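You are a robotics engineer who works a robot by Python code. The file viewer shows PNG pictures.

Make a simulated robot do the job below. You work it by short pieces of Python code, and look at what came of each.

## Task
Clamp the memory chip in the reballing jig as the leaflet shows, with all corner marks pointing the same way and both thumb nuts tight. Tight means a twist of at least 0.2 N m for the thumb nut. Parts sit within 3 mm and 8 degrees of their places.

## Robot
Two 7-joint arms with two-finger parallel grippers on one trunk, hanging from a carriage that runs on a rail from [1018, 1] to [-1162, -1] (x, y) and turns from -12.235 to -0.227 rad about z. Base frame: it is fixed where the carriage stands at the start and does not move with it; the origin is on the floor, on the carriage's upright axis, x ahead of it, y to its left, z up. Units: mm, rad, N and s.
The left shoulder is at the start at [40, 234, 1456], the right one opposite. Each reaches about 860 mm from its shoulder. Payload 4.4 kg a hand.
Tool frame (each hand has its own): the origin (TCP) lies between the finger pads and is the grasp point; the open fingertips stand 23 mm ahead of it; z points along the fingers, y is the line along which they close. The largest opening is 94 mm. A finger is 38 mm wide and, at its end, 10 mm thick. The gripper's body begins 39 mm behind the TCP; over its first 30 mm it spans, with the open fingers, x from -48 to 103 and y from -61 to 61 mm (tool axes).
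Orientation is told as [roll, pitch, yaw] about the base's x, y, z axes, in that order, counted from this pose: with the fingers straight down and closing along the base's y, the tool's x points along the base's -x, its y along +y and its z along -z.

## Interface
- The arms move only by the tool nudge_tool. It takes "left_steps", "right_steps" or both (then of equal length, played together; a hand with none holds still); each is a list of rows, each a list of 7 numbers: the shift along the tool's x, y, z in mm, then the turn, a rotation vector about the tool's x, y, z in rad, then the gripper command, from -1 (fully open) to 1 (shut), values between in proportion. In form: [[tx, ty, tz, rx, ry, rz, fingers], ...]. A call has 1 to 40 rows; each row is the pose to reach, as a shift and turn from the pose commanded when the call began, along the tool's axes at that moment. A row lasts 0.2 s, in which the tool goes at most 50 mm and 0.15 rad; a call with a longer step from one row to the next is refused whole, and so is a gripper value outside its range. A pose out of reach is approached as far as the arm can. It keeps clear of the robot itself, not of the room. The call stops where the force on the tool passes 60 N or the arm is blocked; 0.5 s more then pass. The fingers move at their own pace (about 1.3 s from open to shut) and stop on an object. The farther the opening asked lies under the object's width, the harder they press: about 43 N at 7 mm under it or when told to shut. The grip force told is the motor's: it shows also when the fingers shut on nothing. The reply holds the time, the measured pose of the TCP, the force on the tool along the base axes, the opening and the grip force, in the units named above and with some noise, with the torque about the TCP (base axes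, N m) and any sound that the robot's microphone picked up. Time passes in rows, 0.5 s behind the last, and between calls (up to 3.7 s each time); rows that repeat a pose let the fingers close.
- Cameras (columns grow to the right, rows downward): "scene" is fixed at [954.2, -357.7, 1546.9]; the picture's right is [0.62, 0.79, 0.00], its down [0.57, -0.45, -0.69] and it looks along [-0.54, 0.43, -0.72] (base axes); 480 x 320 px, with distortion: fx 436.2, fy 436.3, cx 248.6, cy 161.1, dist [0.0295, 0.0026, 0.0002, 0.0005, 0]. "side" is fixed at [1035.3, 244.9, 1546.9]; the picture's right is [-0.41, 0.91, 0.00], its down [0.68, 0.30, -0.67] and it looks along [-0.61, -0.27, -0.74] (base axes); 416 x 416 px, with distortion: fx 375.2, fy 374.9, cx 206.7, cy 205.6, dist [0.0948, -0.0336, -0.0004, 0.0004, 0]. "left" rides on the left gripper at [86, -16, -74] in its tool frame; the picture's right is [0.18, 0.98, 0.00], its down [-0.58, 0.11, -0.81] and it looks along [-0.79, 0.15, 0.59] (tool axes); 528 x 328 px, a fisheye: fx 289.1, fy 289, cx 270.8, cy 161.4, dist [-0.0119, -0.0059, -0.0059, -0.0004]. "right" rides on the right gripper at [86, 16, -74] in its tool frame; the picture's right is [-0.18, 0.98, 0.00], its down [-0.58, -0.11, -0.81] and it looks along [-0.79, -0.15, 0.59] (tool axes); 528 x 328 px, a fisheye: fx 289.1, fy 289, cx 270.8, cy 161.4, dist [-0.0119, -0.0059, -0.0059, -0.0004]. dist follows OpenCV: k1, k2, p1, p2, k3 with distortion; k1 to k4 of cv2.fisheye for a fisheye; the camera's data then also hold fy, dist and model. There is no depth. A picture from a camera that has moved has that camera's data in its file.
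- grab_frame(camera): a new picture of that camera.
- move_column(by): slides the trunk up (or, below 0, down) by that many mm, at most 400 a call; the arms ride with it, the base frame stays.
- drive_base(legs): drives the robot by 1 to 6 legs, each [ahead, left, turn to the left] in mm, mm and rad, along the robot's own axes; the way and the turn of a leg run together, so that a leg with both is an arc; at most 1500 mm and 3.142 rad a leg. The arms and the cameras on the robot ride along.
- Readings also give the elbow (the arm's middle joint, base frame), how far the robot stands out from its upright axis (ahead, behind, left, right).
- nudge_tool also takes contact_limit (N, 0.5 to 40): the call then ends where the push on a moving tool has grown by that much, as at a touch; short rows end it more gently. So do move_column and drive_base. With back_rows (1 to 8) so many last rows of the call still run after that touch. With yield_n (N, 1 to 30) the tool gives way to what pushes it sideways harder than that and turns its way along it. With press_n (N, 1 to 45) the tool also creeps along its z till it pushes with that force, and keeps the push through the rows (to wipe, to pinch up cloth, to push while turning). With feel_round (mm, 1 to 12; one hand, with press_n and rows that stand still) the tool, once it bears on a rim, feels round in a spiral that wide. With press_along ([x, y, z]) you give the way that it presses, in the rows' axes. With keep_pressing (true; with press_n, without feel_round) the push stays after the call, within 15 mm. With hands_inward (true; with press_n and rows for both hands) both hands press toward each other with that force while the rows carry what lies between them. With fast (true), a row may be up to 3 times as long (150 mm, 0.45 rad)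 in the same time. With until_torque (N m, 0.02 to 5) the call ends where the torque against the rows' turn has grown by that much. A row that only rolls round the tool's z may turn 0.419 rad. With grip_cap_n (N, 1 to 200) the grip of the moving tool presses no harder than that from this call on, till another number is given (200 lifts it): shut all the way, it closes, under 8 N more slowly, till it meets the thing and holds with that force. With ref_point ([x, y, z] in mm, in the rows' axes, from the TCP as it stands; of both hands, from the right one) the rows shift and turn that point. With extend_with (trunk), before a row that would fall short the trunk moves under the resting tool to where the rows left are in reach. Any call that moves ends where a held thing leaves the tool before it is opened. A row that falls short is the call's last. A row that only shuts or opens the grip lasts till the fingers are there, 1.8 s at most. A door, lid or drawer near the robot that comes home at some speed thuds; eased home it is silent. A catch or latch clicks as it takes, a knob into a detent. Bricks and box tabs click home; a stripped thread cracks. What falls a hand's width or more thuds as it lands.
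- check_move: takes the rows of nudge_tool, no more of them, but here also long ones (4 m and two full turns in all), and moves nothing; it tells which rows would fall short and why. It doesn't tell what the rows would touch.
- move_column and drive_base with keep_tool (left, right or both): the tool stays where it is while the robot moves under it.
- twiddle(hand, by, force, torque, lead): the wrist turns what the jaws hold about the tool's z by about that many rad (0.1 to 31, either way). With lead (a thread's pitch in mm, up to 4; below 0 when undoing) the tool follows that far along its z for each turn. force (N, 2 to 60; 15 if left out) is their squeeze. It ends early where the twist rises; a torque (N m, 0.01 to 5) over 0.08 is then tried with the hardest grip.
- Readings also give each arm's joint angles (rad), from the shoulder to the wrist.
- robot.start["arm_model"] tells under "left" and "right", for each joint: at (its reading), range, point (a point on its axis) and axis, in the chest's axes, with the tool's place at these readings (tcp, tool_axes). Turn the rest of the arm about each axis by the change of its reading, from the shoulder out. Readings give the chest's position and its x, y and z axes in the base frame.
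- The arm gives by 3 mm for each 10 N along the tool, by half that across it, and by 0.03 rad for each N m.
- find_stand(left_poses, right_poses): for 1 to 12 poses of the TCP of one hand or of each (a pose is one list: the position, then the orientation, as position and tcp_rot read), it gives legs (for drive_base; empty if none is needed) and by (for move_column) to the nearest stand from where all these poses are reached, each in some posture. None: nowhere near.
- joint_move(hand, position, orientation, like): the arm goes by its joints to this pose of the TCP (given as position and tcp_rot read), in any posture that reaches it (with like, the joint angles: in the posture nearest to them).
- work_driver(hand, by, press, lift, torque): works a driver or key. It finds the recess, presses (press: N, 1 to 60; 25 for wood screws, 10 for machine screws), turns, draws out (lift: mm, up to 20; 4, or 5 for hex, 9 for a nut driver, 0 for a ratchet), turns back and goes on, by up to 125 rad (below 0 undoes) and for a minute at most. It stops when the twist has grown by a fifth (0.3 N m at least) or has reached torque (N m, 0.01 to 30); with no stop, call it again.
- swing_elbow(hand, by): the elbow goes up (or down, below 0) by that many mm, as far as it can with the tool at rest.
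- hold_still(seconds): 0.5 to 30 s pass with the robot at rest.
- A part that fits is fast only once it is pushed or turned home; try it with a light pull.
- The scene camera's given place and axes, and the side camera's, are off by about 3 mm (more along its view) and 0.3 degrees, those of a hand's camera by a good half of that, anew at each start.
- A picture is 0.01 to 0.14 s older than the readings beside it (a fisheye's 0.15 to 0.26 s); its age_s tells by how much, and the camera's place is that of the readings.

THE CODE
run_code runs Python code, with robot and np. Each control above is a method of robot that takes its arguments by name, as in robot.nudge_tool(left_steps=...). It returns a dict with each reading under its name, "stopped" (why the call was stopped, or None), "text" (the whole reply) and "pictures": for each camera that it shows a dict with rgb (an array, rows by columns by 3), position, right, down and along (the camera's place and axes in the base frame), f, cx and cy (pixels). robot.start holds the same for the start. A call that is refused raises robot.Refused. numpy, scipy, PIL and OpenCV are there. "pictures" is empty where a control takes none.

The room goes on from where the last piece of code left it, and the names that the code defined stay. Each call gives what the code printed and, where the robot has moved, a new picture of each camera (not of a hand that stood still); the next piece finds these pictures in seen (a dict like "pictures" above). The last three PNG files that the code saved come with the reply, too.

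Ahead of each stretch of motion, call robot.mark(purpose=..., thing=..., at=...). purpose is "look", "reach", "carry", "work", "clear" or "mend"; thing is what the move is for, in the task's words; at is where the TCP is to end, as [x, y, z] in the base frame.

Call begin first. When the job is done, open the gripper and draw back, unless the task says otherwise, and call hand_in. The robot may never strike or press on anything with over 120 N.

Request:
begin()

```text
The code runs in /workdir/runs/start0.
clock: 0.0
left_position: [539.3, 312.7, 1088.5]
left_tcp_rot: [0.002, 0.001, 0.0]
left_wrist_force: [-0.4, 0.4, 0.9]
left_moment: [0.01, -0.01, -0.04]
left_finger_gap: 94.2
left_grip_force: 0.0
left_joint angles: [0.464, 0.192, -0.002, 1.545, 0.19, -2.009, -0.003]
left_elbow: [232.2, 307.2, 1139.8]
right_position: [505.1, -200.3, 1137.1]
right_tcp_rot: [0.0, -0.002, 0.0]
right_wrist_force: [0.5, 0.3, 0.2]
right_moment: [-0.03, 0.0, 0.02]
right_finger_gap: 94.2
right_grip_force: 0.1
right_joint angles: [0.759, 0.597, -0.869, 1.777, 0.953, -1.826, 0.859]
right_elbow: [276.3, -423.0, 1232.4]
trunk travel left (down, up): [-593.0, 177.0]
robot x, y, heading: [-0.9, -0.3, -0.002]
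stands out: [588.0, 94.0, 373.0, 508.0]
chest position: [0.2, -0.9, 1455.8]
chest axes: [[1.0, 0.0, 0.0], [0.0, 1.0, 0.0], [0.0, 0.0, 1.0]]
at 0 s; pictures: scene, right, left, side
```

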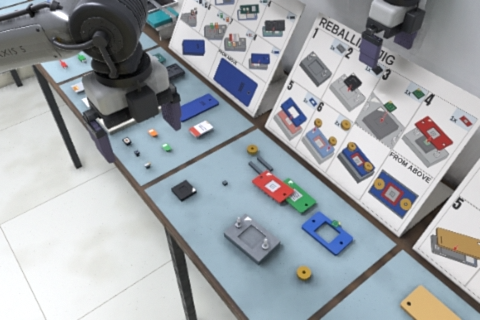

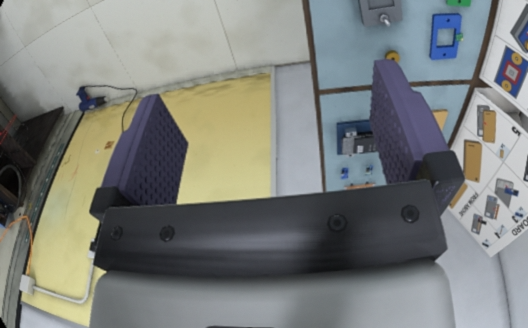

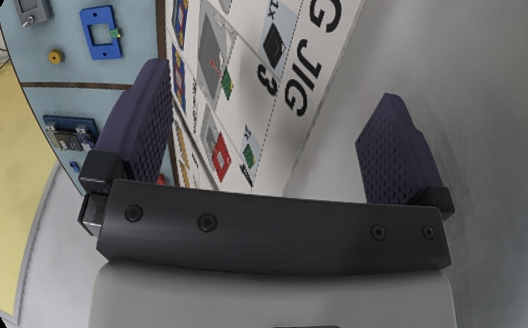

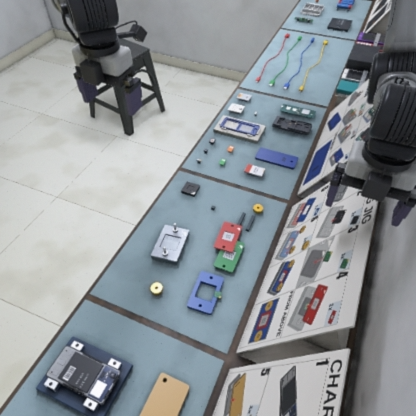

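```python
import numpy as np, cv2
from PIL import Image
print(robot.start.keys())
for k,v in robot.start['pictures'].items():
    print(k,{a:(b if a!='rgb' else b.shape) for a,b in v.items()})
print(robot.start['arm_model'])
def up(img,box,s,name):
    x0,y0,x1,y1=box
    im=Image.fromarray(img[y0:y1,x0:x1]).resize(((x1-x0)*s,(y1-y0)*s),Image.LANCZOS); im.save(name)
P=robot.start['pictures']
def avg(cam,n=12):
    fr=[]
    for i in range(n):
        r=robot.grab_frame(camera=cam)
        p=r['pictures'][cam]
        fr.append(p['rgb'].astype(float))
    q=dict(p); q['rgb']=np.clip(np.mean(fr,0),0,255).astype(np.uint8)
    return q,r
sc,r=avg('scene'); print(r['text'])
sd,r=avg('side')
up(sc['rgb'],(270,10,480,240),5,'a.png')
up(sc['rgb'],(160,130,370,300),6,'b.png')
up(sd['rgb'],(130,170,400,370),5,'c.png')
```

```text
dict_keys(['stopped', 'text', 'clock', 'left_position', 'left_tcp_rot', 'left_wrist_force', 'left_moment', 'left_finger_gap', 'left_grip_force', 'left_joint angles', 'left_elbow', 'right_position', 'right_tcp_rot', 'right_wrist_force', 'right_moment', 'right_finger_gap', 'right_grip_force', 'right_joint angles', 'right_elbow', 'trunk travel left (down, up)', 'robot x, y, heading', 'stands out', 'chest position', 'chest axes', 'pictures', 'arm_model'])
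scene {'position': array([ 954.2, -357.7, 1546.9]), 'right': array([0.6195, 0.785 , 0.    ]), 'down': array([ 0.569 , -0.4491, -0.6888]), 'along': array([-0.5407,  0.4268, -0.7249]), 'f': 436.2, 'cx': 248.6, 'cy': 161.1, 'fy': 436.3, 'dist': array([0.0295, 0.0026, 0.0002, 0.0005, 0.    ]), 'model': 'radial', 'age_s': 0.045, 'rgb': (320, 480, 3)}
right {'position': array([ 417.2, -184. , 1212. ]), 'right': array([1.832e-01, 9.831e-01, 5.000e-04]), 'down': array([ 0.5822, -0.1089,  0.8057]), 'along': array([ 0.7922, -0.1473, -0.5922]), 'f': 289.1, 'cx': 270.8, 'cy': 161.4, 'fy': 289.0, 'dist': array([-0.0119, -0.0059, -0.0059, -0.0004]), 'model': 'fisheye', 'age_s': 0.195, 'rgb': (328, 528, 3)}
left {'position': array([ 455.2,  295.5, 1163.4]), 'right': array([-0.183 ,  0.9831, -0.001 ]), 'down': array([0.5819, 0.1092, 0.8059]), 'along': array([ 0.7924,  0.1469, -0.592 ]), 'f': 289.1, 'cx': 270.8, 'cy': 161.4, 'fy': 289.0, 'dist': array([-0.0119, -0.0059, -0.0059, -0.0004]), 'model': 'fisheye', 'age_s': 0.216, 'rgb': (328, 528, 3)}
side {'position': array([1035.3,  244.9, 1546.9]), 'right': array([-0.4056,  0.9141,  0.    ]), 'down': array([ 0.6796,  0.3015, -0.6687]), 'along': array([-0.6113, -0.2712, -0.7435]), 'f': 375.2, 'cx': 206.7, 'cy': 205.6, 'fy': 374.9, 'dist': array([ 0.0948, -0.0336, -0.0004,  0.0004,  0.    ]), 'model': 'radial', 'age_s': 0.026, 'rgb': (416, 416, 3)}
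{'left': {'at': [0.46408, 0.19146, -0.00227, 1.54514, 0.19007, -2.00957, -0.00297], 'range': [[-1.15192, 2.96706], [-0.40143, 2.56563], [-2.56563, 2.56563], [0.03491, 2.51327], [-2.86234, 2.86234], [-2.00713, 2.00713], [-3.00197, 3.00197]], 'point': [[40.0, 161.4, 0.0], [40.0, 234.3, 0.0], [89.4, 255.7, -98.6], [232.6, 305.5, -314.8], [339.9, 311.8, -298.3], [540.3, 312.4, -204.3], [540.3, 312.4, -259.3]], 'axis': [[0.0, -1.0, 0.0], [0.8942, 0.0, 0.4477], [-0.4395, -0.1903, 0.8779], [0.0832, -0.9817, -0.1711], [-0.9054, -0.0027, -0.4246], [0.003, -1.0, 0.0], [0.0001, 0.0, 1.0]], 'slides': [False, False, False, False, False, False, False], 'tcp': [540.2, 312.4, -366.3], 'tool_axes': [[-1.0, 0.0, 0.0001], [0.0, 1.0, 0.0], [-0.0001, 0.0, -1.0]]}, 'right': {'at': [0.75887, 0.59743, -0.87005, 1.77605, 0.95243, -1.82492, 0.85888], 'range': [[-1.15192, 2.96706], [-0.40143, 2.56563], [-2.56563, 2.56563], [0.03491, 2.51327], [-2.86234, 2.86234], [-2.00713, 2.00713], [-3.00197, 3.00197]], 'point': [[40.0, -161.4, 0.0], [40.0, -234.4, 0.0], [103.9, -297.5, -67.4], [276.9, -425.3, -220.5], [365.0, -362.1, -211.9], [504.9, -199.7, -156.3], [504.9, -199.8, -211.3]], 'axis': [[0.0, -1.0, 0.0], [-0.7256, 0.0, -0.6881], [0.5689, -0.5625, -0.5999], [0.305, -0.5331, 0.7891], [0.6318, 0.7333, 0.2512], [0.7575, -0.6528, 0.0007], [0.0005, -0.0006, -1.0]], 'slides': [False, False, False, False, False, False, False], 'tcp': [504.9, -199.8, -318.3], 'tool_axes': [[-1.0, -0.0006, -0.0005], [-0.0006, 1.0, -0.0006], [0.0005, -0.0006, -1.0]]}}
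taken
at 0 s; pictures: a.png, b.png, c.png
```

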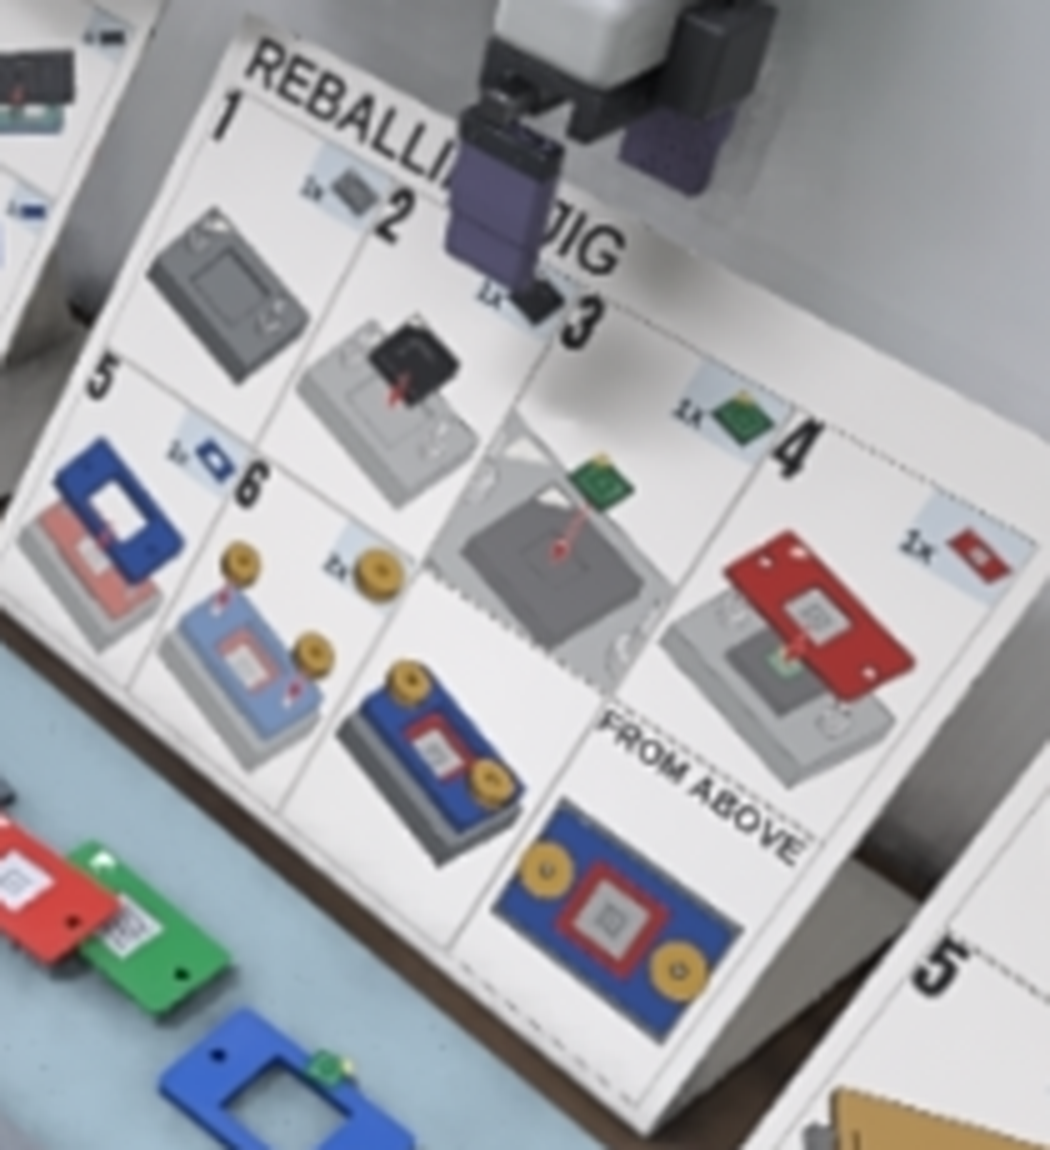

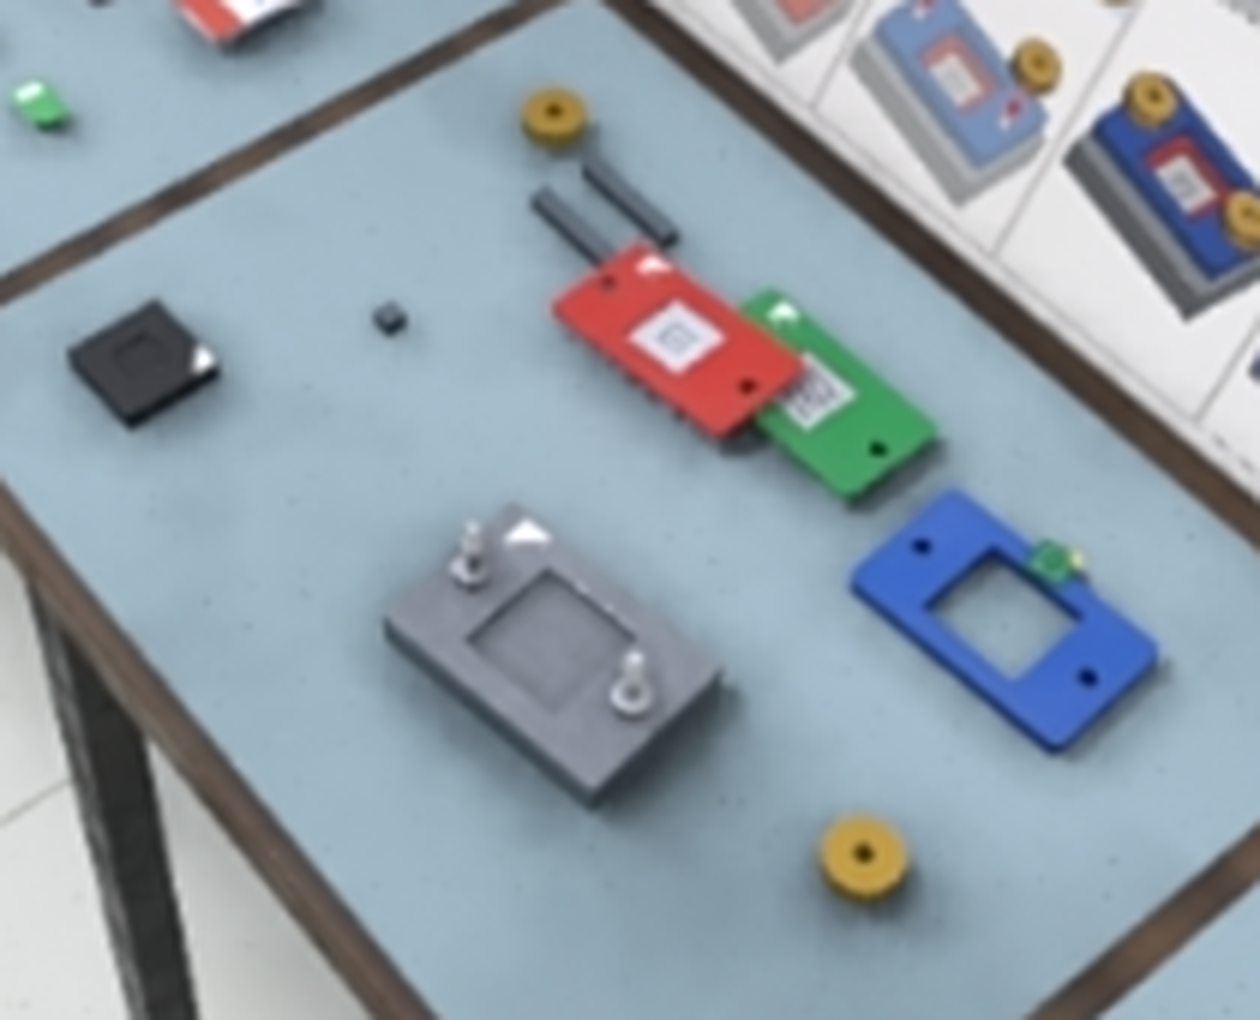

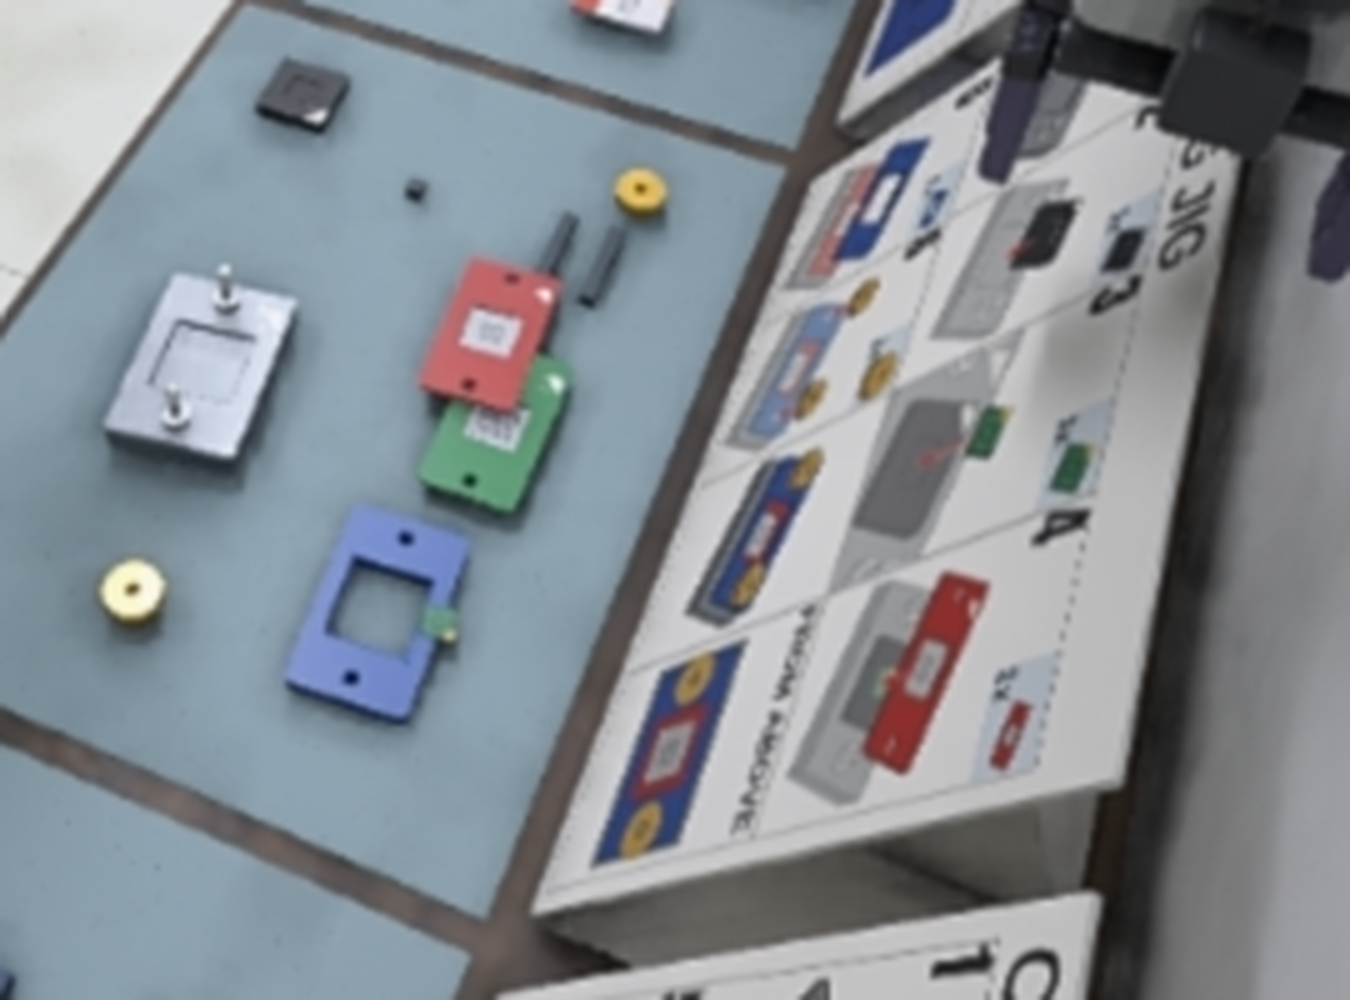

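```python
from scipy.spatial.transform import Rotation as Rot
from scipy.optimize import least_squares
def Km(c): return np.array([[c['f'],0,c['cx']],[0,c.get('fy',c['f']),c['cy']],[0,0,1.]])
def Rc(c): return np.array([c['right'],c['down'],c['along']],float)
def ray(c,uv):
    p=np.array(uv,float).reshape(-1,1,2)
    if c.get('model')=='fisheye': n=cv2.fisheye.undistortPoints(p,Km(c),np.array(c['dist'],float))
    else: n=cv2.undistortPoints(p,Km(c),np.array(c['dist'],float))
    n=n.reshape(-1,2); d=np.c_[n,np.ones(len(n))]@Rc(c)
    d/=np.linalg.norm(d,axis=1)[:,None]
    return d if np.ndim(uv)>1 else d[0]
def proj(c,X):
    X=np.array(X,float); sh=X.shape
    Y=(X.reshape(-1,3)-c['position'])@Rc(c).T
    if c.get('model')=='fisheye':
        r=np.hypot(Y[:,0],Y[:,1]); th=np.arctan2(r,Y[:,2]); k=c['dist']
        td=th*(1+k[0]*th**2+k[1]*th**4+k[2]*th**6+k[3]*th**8)
        s=td/np.maximum(r,1e-9); x=Y[:,0]*s; y=Y[:,1]*s
    else:
        a=Y[:,0]/Y[:,2]; b=Y[:,1]/Y[:,2]; r2=a*a+b*b; k1,k2,p1,p2,k3=c['dist']
        m=1+k1*r2+k2*r2**2+k3*r2**3
        x=a*m+2*p1*a*b+p2*(r2+2*a*a); y=b*m+p1*(r2+2*b*b)+2*p2*a*b
    return np.c_[c['f']*x+c['cx'],c.get('fy',c['f'])*y+c['cy']].reshape(sh[:-1]+(2,))
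def onz(c,uv,z):
    d=ray(c,uv); t=(z-c['position'][2])/d[...,2]
    return c['position']+d*np.array(t)[...,None]
def tri(*obs):
    A=np.zeros((3,3));b=np.zeros(3)
    for c,uv in obs:
        d=ray(c,uv);M=np.eye(3)-np.outer(d,d);A+=M;b+=M@c['position']
    X=np.linalg.solve(A,b)
    return X,[np.round(proj(c,X)-uv,2) for c,uv in obs]
def U(box,s,p): return (box[0]+(p[0]+.5)/s-.5,box[1]+(p[1]+.5)/s-.5)
B=lambda *p:U((160,130),6,p); C=lambda *p:U((130,170),5,p)
pts={'nutA':(B(554,110),C(640,188)),'nutB':(B(863,852),C(132,588)),
'nestmark':(B(203,357),C(316,115)),'cube':(B(390,314),C(415,186)),
'redh1':(B(608,282),C(512,278)),'redh2':(B(747,385),C(469,384)),'greenh':(B(877,448),C(470,481)),
'blueh1':(B(922,546),C(405,538)),'blueh2':(B(1088,678),C(351,677)),'chip':(B(1053,560),C(440,622)),
'stud1top':(B(472,527),C(225,270)),'stud2top':(B(635,655),C(173,388)),'basec':(B(592,792),C(108,428)),'basec2':(B(720,668),C(238,452)),'basec3':(B(514,505),C(297,298)),'basec4':(B(386,618),C(175,273)),
'nestc1':(B(70,352),C(287,60)),'nestc2':(B(130,412),C(258,102)),'nestc3':(B(217,362),C(325,120)),'nestc4':(B(157,300),C(349,72))}
for k,(a,b) in pts.items():
    X,e=tri((sc,a),(sd,b)); print(k,np.round(X,1),e)
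f1=robot.grab_frame(camera='scene')['pictures']['scene']['rgb'].astype(int);f2=robot.grab_frame(camera='scene')['pictures']['scene']['rgb'].astype(int)
print(np.abs(f1-f2).mean())
lf,_=avg('left'); rt,_=avg('right')
up(lf['rgb'],(0,0,330,200),4,'a.png'); up(rt['rgb'],(330,0,528,120),6,'b.png')
```

```text
nutA [385.5 102.4 819.3] [array([0.42, 0.91]), array([ 0.38, -0.84])]
nutB [697.4 -24.7 818.7] [array([0.54, 0.88]), array([ 0.45, -0.78])]
nestmark [404.4 -75.1 817.3] [array([0.46, 0.97]), array([ 0.36, -0.8 ])]
cube [426.   -7.4 812.2] [array([0.44, 0.91]), array([ 0.36, -0.79])]
redh1 [467.   63.  817.1] [array([0.46, 0.91]), array([ 0.39, -0.84])]
redh2 [538.1  68.8 820.6] [array([0.53, 1.01]), array([ 0.45, -0.94])]
greenh [585.   88.6 815.8] [array([0.57, 1.02]), array([ 0.48, -0.98])]
blueh1 [623.8  72.9 813.9] [array([0.52, 0.88]), array([ 0.43, -0.86])]
blueh2 [694.9  78.8 813.9] [array([0.5 , 0.77]), array([ 0.4 , -0.77])]
chip [655.8 103.4 814.5] [array([0.58, 0.94]), array([ 0.48, -0.95])]
stud1top [542.3 -57.4 847.5] [array([0.47, 0.92]), array([ 0.38, -0.77])]
stud2top [613.5 -47.1 847.6] [array([0.55, 1.02]), array([ 0.46, -0.86])]
basec [628.4 -76.5 817.2] [array([0.38, 0.67]), array([ 0.31, -0.56])]
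basec2 [617.8 -14.7 818. ] [array([0.07, 0.05]), array([ 0.04, -0.08])]
basec3 [526.3 -28.3 820.4] [array([0.18, 0.31]), array([ 0.14, -0.28])]
basec4 [537.1 -90.4 821.3] [array([0.21, 0.37]), array([ 0.16, -0.31])]
nestc1 [ 369. -110.  813.] [array([0.42, 0.89]), array([ 0.32, -0.71])]
nestc2 [ 407.9 -108.7  815.9] [array([0.36, 0.74]), array([ 0.28, -0.6 ])]
nestc3 [404.7 -70.4 813.5] [array([0.16, 0.3 ]), array([ 0.12, -0.25])]
nestc4 [368.6 -72.6 816.7] [array([0.18, 0.34]), array([ 0.14, -0.29])]
0.8580772569444445
at 0 s; pictures: a.png, b.png
```

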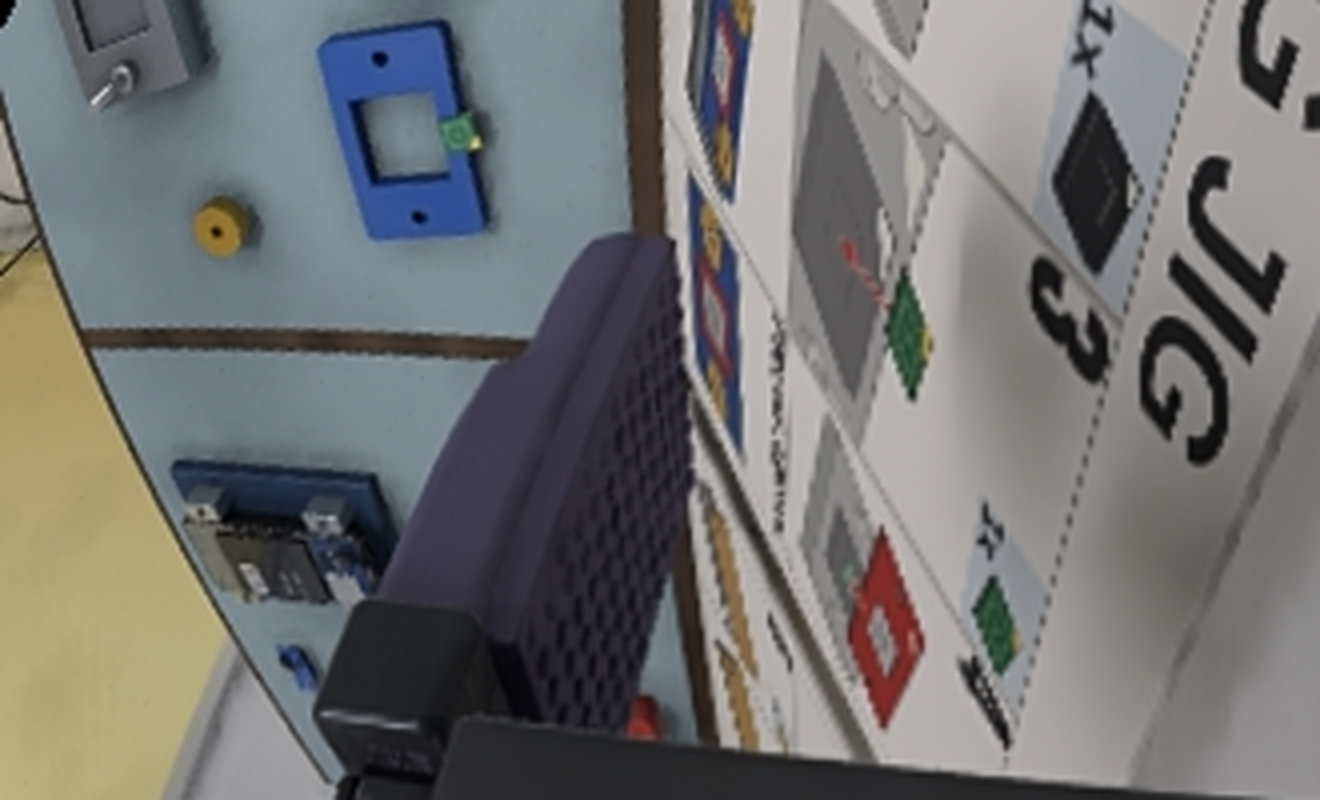

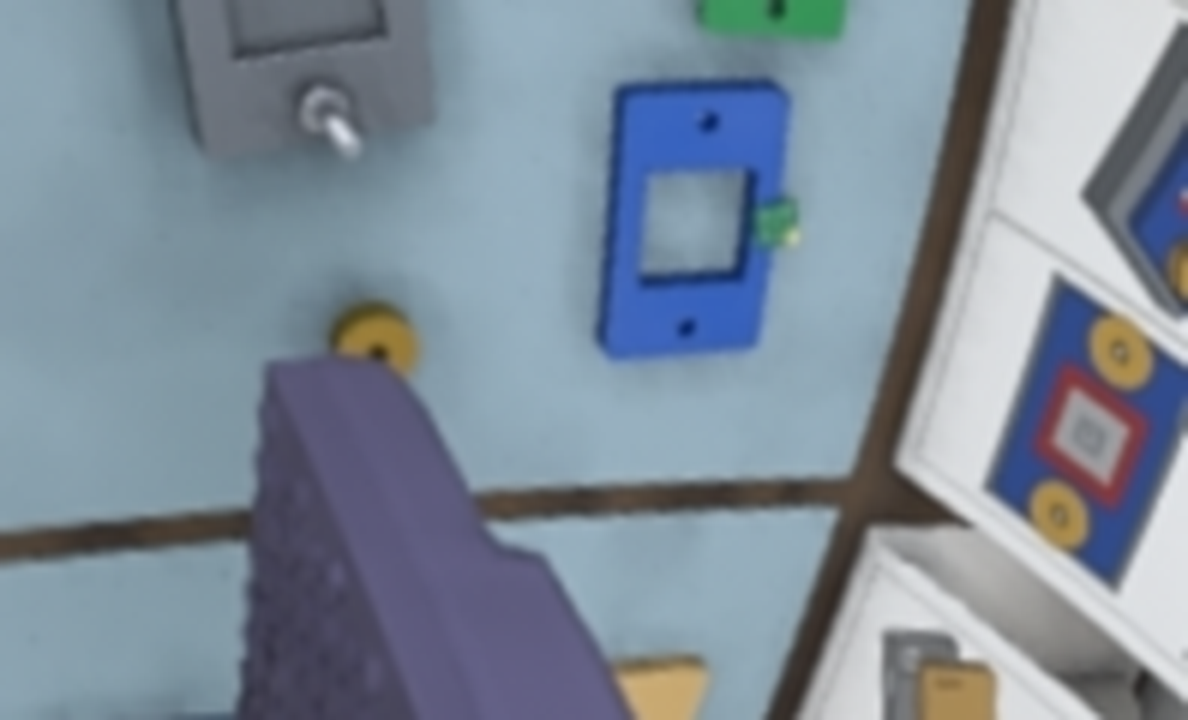

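```python
A=lambda *p:U((270,10),5,p)
for k,(a,b) in {'leafTR':(A(1050,440),C(1118,785)),'leafBR':(A(645,1135),C(533,912)),'leafTR2':(A(1040,545),C(1035,800)),'n4':(A(790,450),C(1058,528)),'n3':(A(580,322),C(1117,295))}.items():
    X,e=tri((sc,a),(sd,b)); print(k,np.round(X,1),e)
print(onz(sd,C(533,912),807), onz(sd,C(785,170),807),onz(sd,C(490,915),807),onz(sd,C(245,8),807))
R0=np.diag([-1.,1,-1])
def Rof(rpy): return Rot.from_euler('xyz',rpy).as_matrix()@R0
def fk(hand,q,chest=np.array([0.2,-0.9,1455.8]),CA=np.eye(3)):
    m=robot.start['arm_model'][hand]
    T=np.eye(4); pts=[]
    for i in range(7):
        a=np.array(m['axis'][i]);p=np.array(m['point'][i]);R=Rot.from_rotvec(a/np.linalg.norm(a)*(q[i]-m['at'][i])).as_matrix()
        pts.append((T@np.r_[p,1])[:3])
        M=np.eye(4);M[:3,:3]=R;M[:3,3]=p-R@p;T=T@M
    return chest+CA.T@(T@np.r_[m['tcp'],1])[:3], CA.T@T[:3,:3]@np.array(m['tool_axes']).T, chest+np.array(pts)@CA
P_=lambda x,y,z,yaw:[x,y,z,0,0,np.radians(yaw)]
poses=[P_(388,-90,830,-88),P_(578,-52,840,8),P_(656,103,835,4),P_(578,-52,845,98),P_(502,66,838,4),P_(659,76,830,4),P_(385,102,832,0),P_(697,-25,832,0),P_(542,-57,870,0),P_(613,-47,870,0)]
print(robot.find_stand(right_poses=poses))
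for p in poses: print(p, robot.find_stand(right_poses=[p])['text'])
up(sc['rgb'],(0,0,480,320),3,'a.png');up(sd['rgb'],(0,0,416,416),3,'b.png')
```

```text
leafTR [ 737.2  335.8 1058.8] [array([4.46, 6.84]), array([ 3.67, -9.83])]
leafBR [753.3 182.9 808.6] [array([0.34, 0.44]), array([ 0.26, -0.55])]
leafTR2 [ 748.4  318.6 1036.9] [array([1.78, 2.73]), array([ 1.56, -3.78])]
n4 [ 653.4  309.6 1027.2] [array([0.72, 1.42]), array([ 0.78, -1.74])]
n3 [ 552.2  310.5 1029.1] [array([0.5, 1.2]), array([ 0.64, -1.38])]
[753.82326931 182.69305688 807.        ] [334.4686821 165.9075557 807.       ] [761.72316921 167.87300445 807.        ] [ 337.69019051 -153.34226503  807.        ]
{'stopped': None, 'text': 'legs: [[224.5, 0.1, 0.0]]\nby: -200.0', 'legs': [[224.5, 0.1, 0.0]], 'by': -200.0, 'pictures': {}}
[388, -90, 830, 0, 0, np.float64(-1.53588974175501)] legs: []
by: -100.0
[578, -52, 840, 0, 0, np.float64(0.13962634015954636)] legs: [[74.5, 0.0, 0.0]]
by: -200.0
[656, 103, 835, 0, 0, np.float64(0.06981317007977318)] legs: [[224.5, 0.1, 0.0]]
by: -300.0
[578, -52, 845, 0, 0, np.float64(1.710422666954443)] legs: [[74.5, 0.0, 0.0]]
by: -200.0
[502, 66, 838, 0, 0, np.float64(0.06981317007977318)] legs: [[74.5, 0.0, 0.0]]
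by: -200.0
[659, 76, 830, 0, 0, np.float64(0.06981317007977318)] legs: [[224.5, 0.1, 0.0]]
by: -200.0
[385, 102, 832, 0, 0, np.float64(0.0)] legs: []
by: -200.0
[697, -25, 832, 0, 0, np.float64(0.0)] legs: [[224.5, 0.1, 0.0]]
by: -200.0
[542, -57, 870, 0, 0, np.float64(0.0)] legs: [[74.5, 0.0, 0.0]]
by: -100.0
[613, -47, 870, 0, 0, np.float64(0.0)] legs: [[150.2, 0.1, 0.0]]
by: -100.0
at 0 s; pictures: scene, side, a.png, b.png
```

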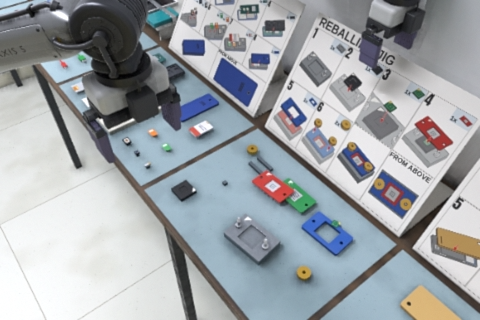

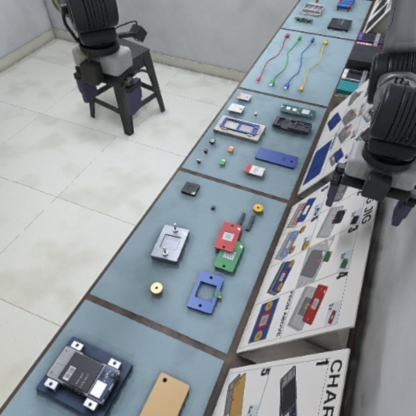

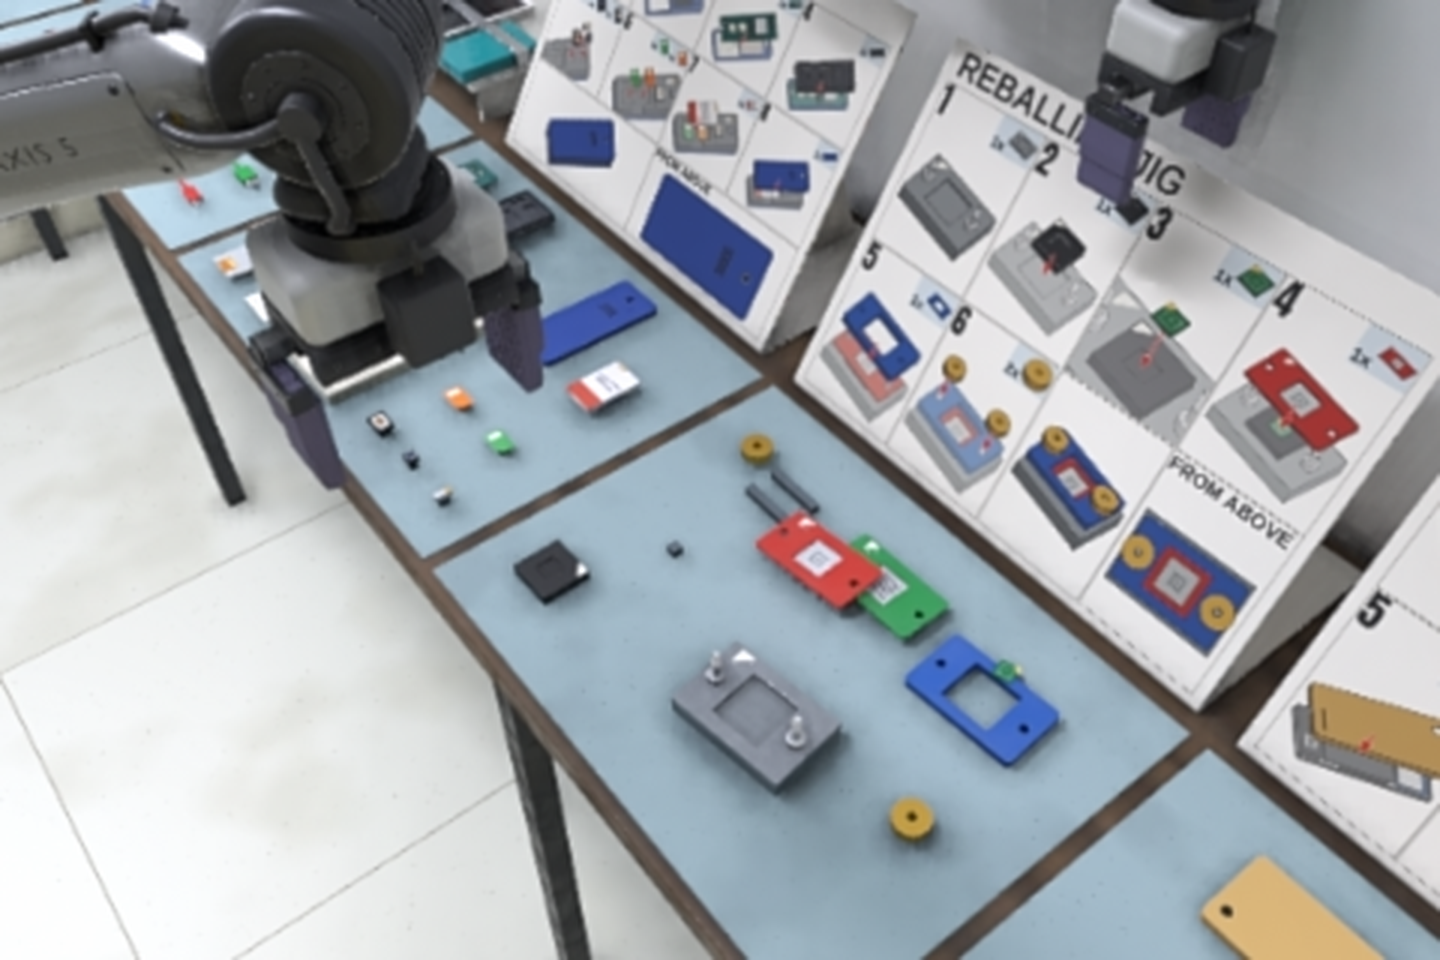

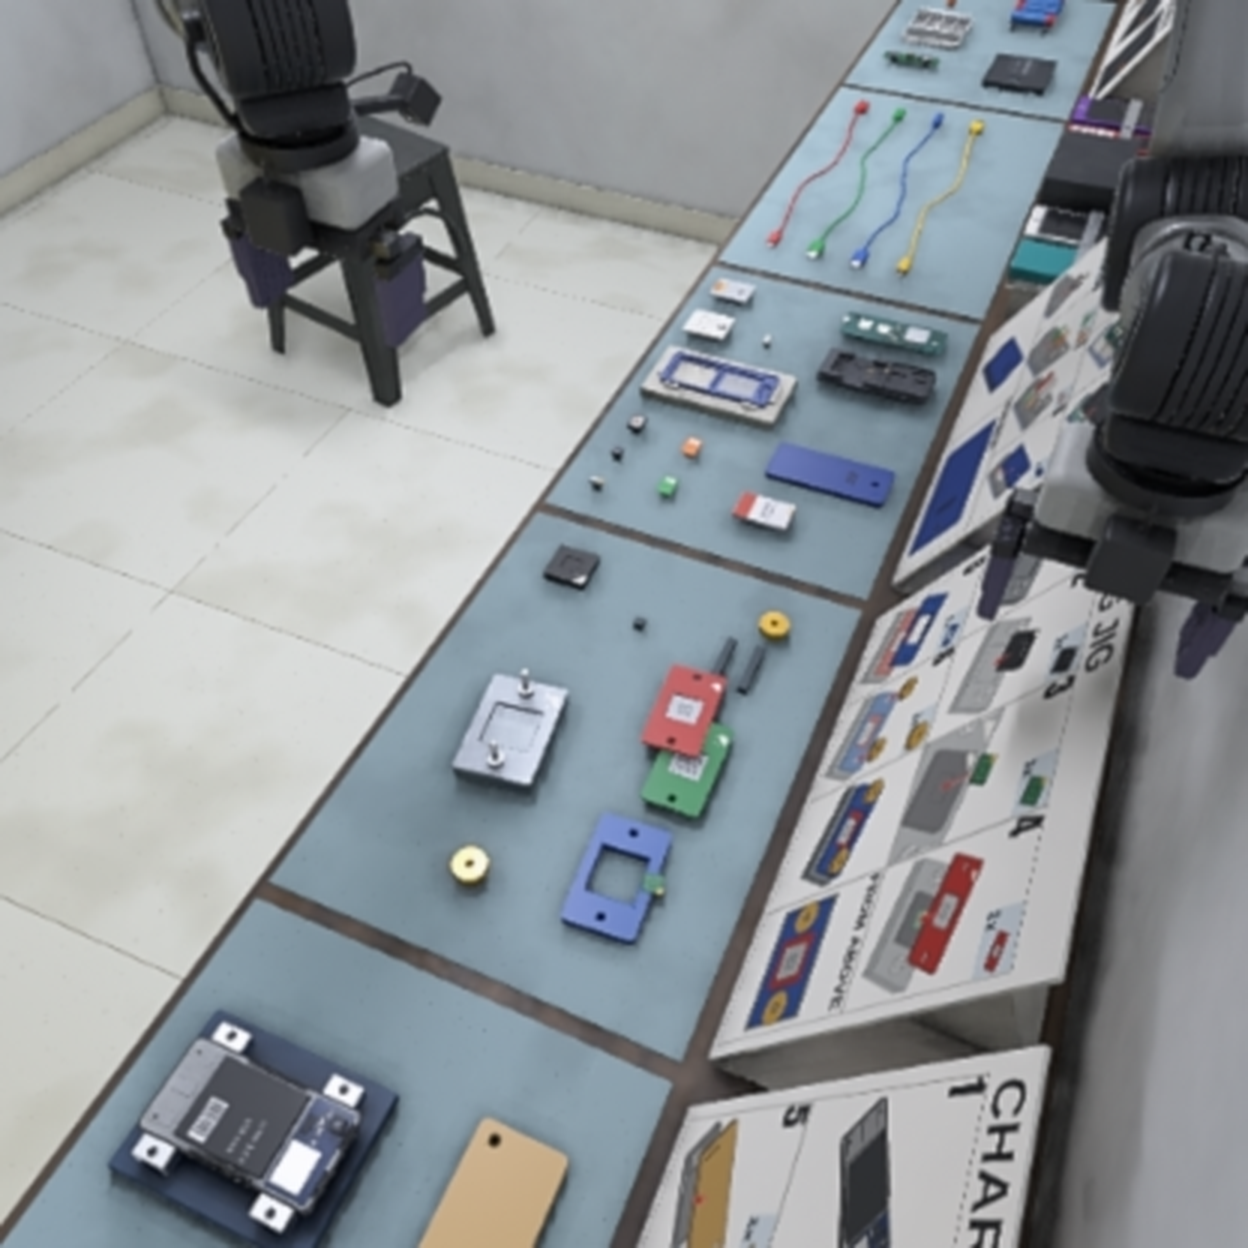

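```python
def onplane(c,uv,p0,n):
    d=ray(c,uv); return c['position']+d*((np.array(p0)-c['position'])@n/(d@n))
n=np.array([0,np.cos(np.radians(30)),-np.sin(np.radians(30))])
print(onplane(sd,(1062/3,985/3),[753,183,808],n),onplane(sd,(1048/3,1047/3),[753,183,808],n),onplane(sc,(952/3,40/3),[753,183,808],n),onplane(sc,(915/3,15/3),[753,183,808],n))
def ik(hand,p,R,chest,CA,q0,w=0.02):
    rg=np.array(robot.start['arm_model'][hand]['range']);mid=rg.mean(1);hw=(rg[:,1]-rg[:,0])/2
    def f(q):
        a,b,_=fk(hand,q,chest,CA)
        return np.r_[(a-p)/10,Rot.from_matrix(b@R.T).as_rotvec()*30,w*((q-mid)/hw)**4*10]
    s=least_squares(f,np.clip(q0,rg[:,0]+1e-3,rg[:,1]-1e-3),bounds=(rg[:,0],rg[:,1]),max_nfev=60)
    q=s.x; return q,np.linalg.norm(s.fun[:6])*10,np.minimum(q-rg[:,0],rg[:,1]-q)
q0=np.array(robot.start['right_joint angles'])
import time;t=time.time()
for dz in (0,-100,-200):
  for x in (150,230,310):
    out=[]
    for p in poses[:8]:
        q,e,m=ik('right',np.array(p[:3]),Rof(p[3:]),np.array([x,0,1456.+dz]),np.eye(3),q0)
        out.append(f"{e:.0f}/{m.min():.2f}j{m.argmin()+1}")
    print(dz,x,out)
print(time.time()-t)
```

```text
[ 760.73354647  333.17704766 1068.11427668] [ 789.77118898  332.32253323 1066.63421426] [ 330.66127056  330.55733512 1063.57680146] [ 288.66382699  332.01025364 1066.09333016]
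0 150 ['0/0.51j2', '0/0.62j2', '31/0.01j2', '0/0.63j2', '0/0.41j2', '24/0.04j2', '0/0.39j2', '13/0.15j4']
0 230 ['0/0.53j2', '0/0.72j2', '0/0.16j2', '0/0.72j2', '0/0.48j2', '0/0.25j2', '0/0.41j2', '0/0.47j2']
0 310 ['0/0.56j1', '0/0.73j6', '0/0.31j2', '0/0.72j6', '0/0.51j2', '0/0.38j2', '0/0.42j2', '0/0.60j2']
-100 150 ['0/0.34j6', '0/0.72j6', '0/0.21j2', '0/0.71j6', '0/0.51j2', '0/0.29j2', '0/0.45j2', '0/0.49j2']
-100 230 ['0/0.41j6', '0/0.66j6', '0/0.35j2', '0/0.66j6', '0/0.54j2', '0/0.42j2', '0/0.41j6', '0/0.64j2']
-100 310 ['0/0.37j4', '0/0.59j6', '0/0.42j2', '0/0.59j6', '0/0.48j6', '0/0.48j2', '0/0.32j6', '0/0.69j6']
-200 150 ['0/0.05j6', '0/0.65j6', '0/0.34j2', '0/0.65j6', '0/0.53j2', '0/0.41j2', '0/0.41j2', '0/0.62j2']
-200 230 ['0/0.12j6', '0/0.54j4', '0/0.42j2', '0/0.53j4', '0/0.52j2', '0/0.49j2', '0/0.36j2', '0/0.67j6']
-200 310 ['0/0.07j4', '0/0.35j4', '0/0.44j2', '0/0.34j4', '0/0.44j6', '0/0.51j2', '0/0.25j6', '0/0.63j6']
14.185519218444824
at 0 s; pictures: none, as the robot has not moved
```

```python
r=robot.grab_frame(camera='right'); print(r.keys())
ps=[robot.grab_frame(camera='right')['pictures']['right'] for i in range(6)]
for p in ps: print(p['position'],p['along'],p['age_s'])
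up(rt['rgb'],(60,30,500,260),3,'a.png')
pR=np.array(robot.start['right_position']);RR=Rof(robot.start['right_tcp_rot'])
def totool(c,p,R):
    q=dict(c);q['position']=R.T@(c['position']-p)
    for k in('right','down','along'): q[k]=R.T@c[k]
    return q
ct=totool(rt,pR,RR);print({k:ct[k] for k in('position','right','down','along')})
def rows_to(p0,R0_,way):
    out=[]
    for p,R,g in way:
        out.append([*map(float,R0_.T@(np.array(p)-p0)),*map(float,Rot.from_matrix(R0_.T@R).as_rotvec()),float(g)])
    return out
Y=lambda d:Rof([0,0,np.radians(d)])
print(robot.check_move(right_steps=rows_to(pR,RR,[([388,-90,930],Y(-88),-1),([388,-90,830],Y(-88),-1)]))['text'])
print(robot.check_move(right_steps=rows_to(pR,RR,[([388,-90,930],Y(92),-1),([388,-90,830],Y(92),-1)]))['text'])
pL=np.array(robot.start['left_position']);RL=Rof(robot.start['left_tcp_rot'])
print(robot.check_move(left_steps=rows_to(pL,RL,[(pL+[0,0,60],RL,-1)]))['text'])
print(robot.check_move(left_steps=rows_to(pL,RL,[(pL+[20,-20,80],RL,-1)]))['text'])
```

```text
dict_keys(['stopped', 'text', 'taken', 'pictures'])
[ 417.2 -184.  1212. ] [ 0.7922 -0.1473 -0.5922] 0.195
[ 417.2 -184.  1212. ] [ 0.7922 -0.1473 -0.5922] 0.195
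[ 417.2 -184.  1212. ] [ 0.7922 -0.1473 -0.5922] 0.195
[ 417.2 -184.  1212. ] [ 0.7922 -0.1473 -0.5922] 0.195
[ 417.2 -184.  1212. ] [ 0.7922 -0.1473 -0.5922] 0.195
[ 417.2 -184.  1212. ] [ 0.7922 -0.1473 -0.5922] 0.195
{'position': array([ 87.7500243 ,  16.3       , -75.07565008]), 'right': array([-1.83200634e-01,  9.83100000e-01, -1.33599244e-04]), 'down': array([-0.58381023, -0.1089    , -0.80453399]), 'along': array([-0.79101402, -0.1473    ,  0.59378321])}
every row is in reach
every row is in reach
every row is in reach
every row is in reach
at 0 s; pictures: scene, side, a.png
```

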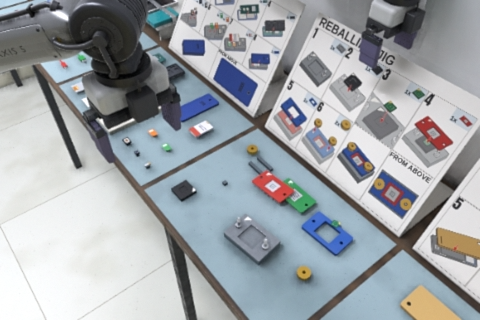

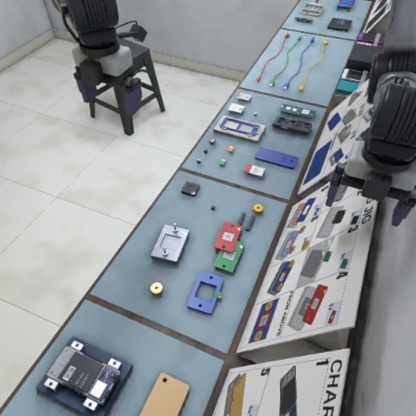

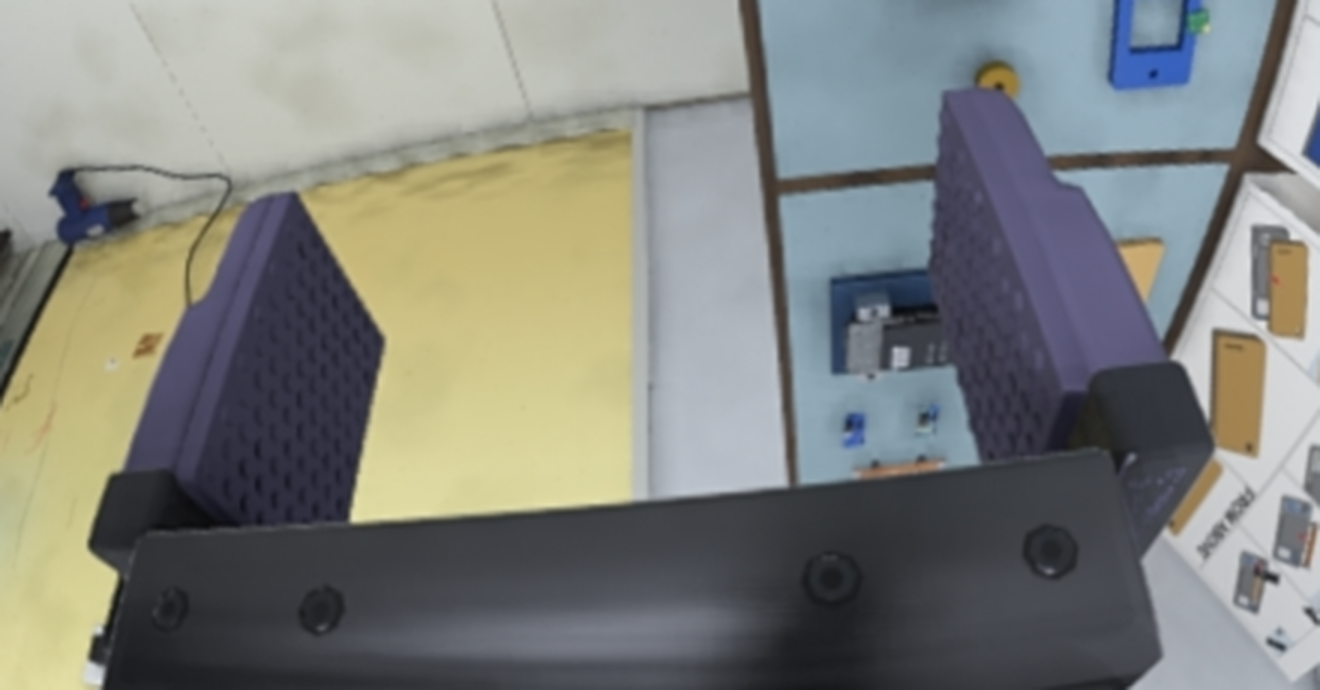

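```python
cn=dict(ct);cn['position']=np.array([86.,16,-74])
F=lambda *p:U((60,30),3,p)
for c in (ct,cn):
    for uv,y in ((F(296,193),-47),(F(385,340),-47),(F(945,91),47),(F(929,275),47),(F(192,497),-47),(F(1062,392),47)):
        print(np.round(onplane(c,uv,[0,y,0],np.array([0,1.,0])),1),end=' ')
    print()
    for uv in (F(168,608),F(321,609),F(832,578),F(1050,551)):
        print(np.round(onplane(c,uv,[30,0,0],np.array([1.,0,0])),1),end=' ')
    print()
up(rt['rgb'],(100,80,220,220),8,'a.png');up(rt['rgb'],(350,50,470,190),8,'b.png')
```

```text
[ 20.3 -47.   19.6] [-15. -47.  20.] [18.4 47.  23.1] [-19.8  47.   24. ] [ 20.2 -47.  -31.8] [ 16.9  47.  -27.5] 
[ 30.  -37.2 -49.8] [ 30.  -20.4 -49.9] [ 30.  20. -50.] [ 30.   36.5 -50.1] 
[ 18.8 -47.   20.2] [-16.3 -47.   20.6] [16.  47.  25.2] [-22.6  47.   26. ] [ 18.8 -47.  -30.9] [ 14.5  47.  -25.9] 
[ 30.  -35.9 -49.5] [ 30.  -19.6 -49.6] [ 30.   19.6 -49.7] [ 30.   35.6 -49.8]
at 0 s; pictures: a.png, b.png
```

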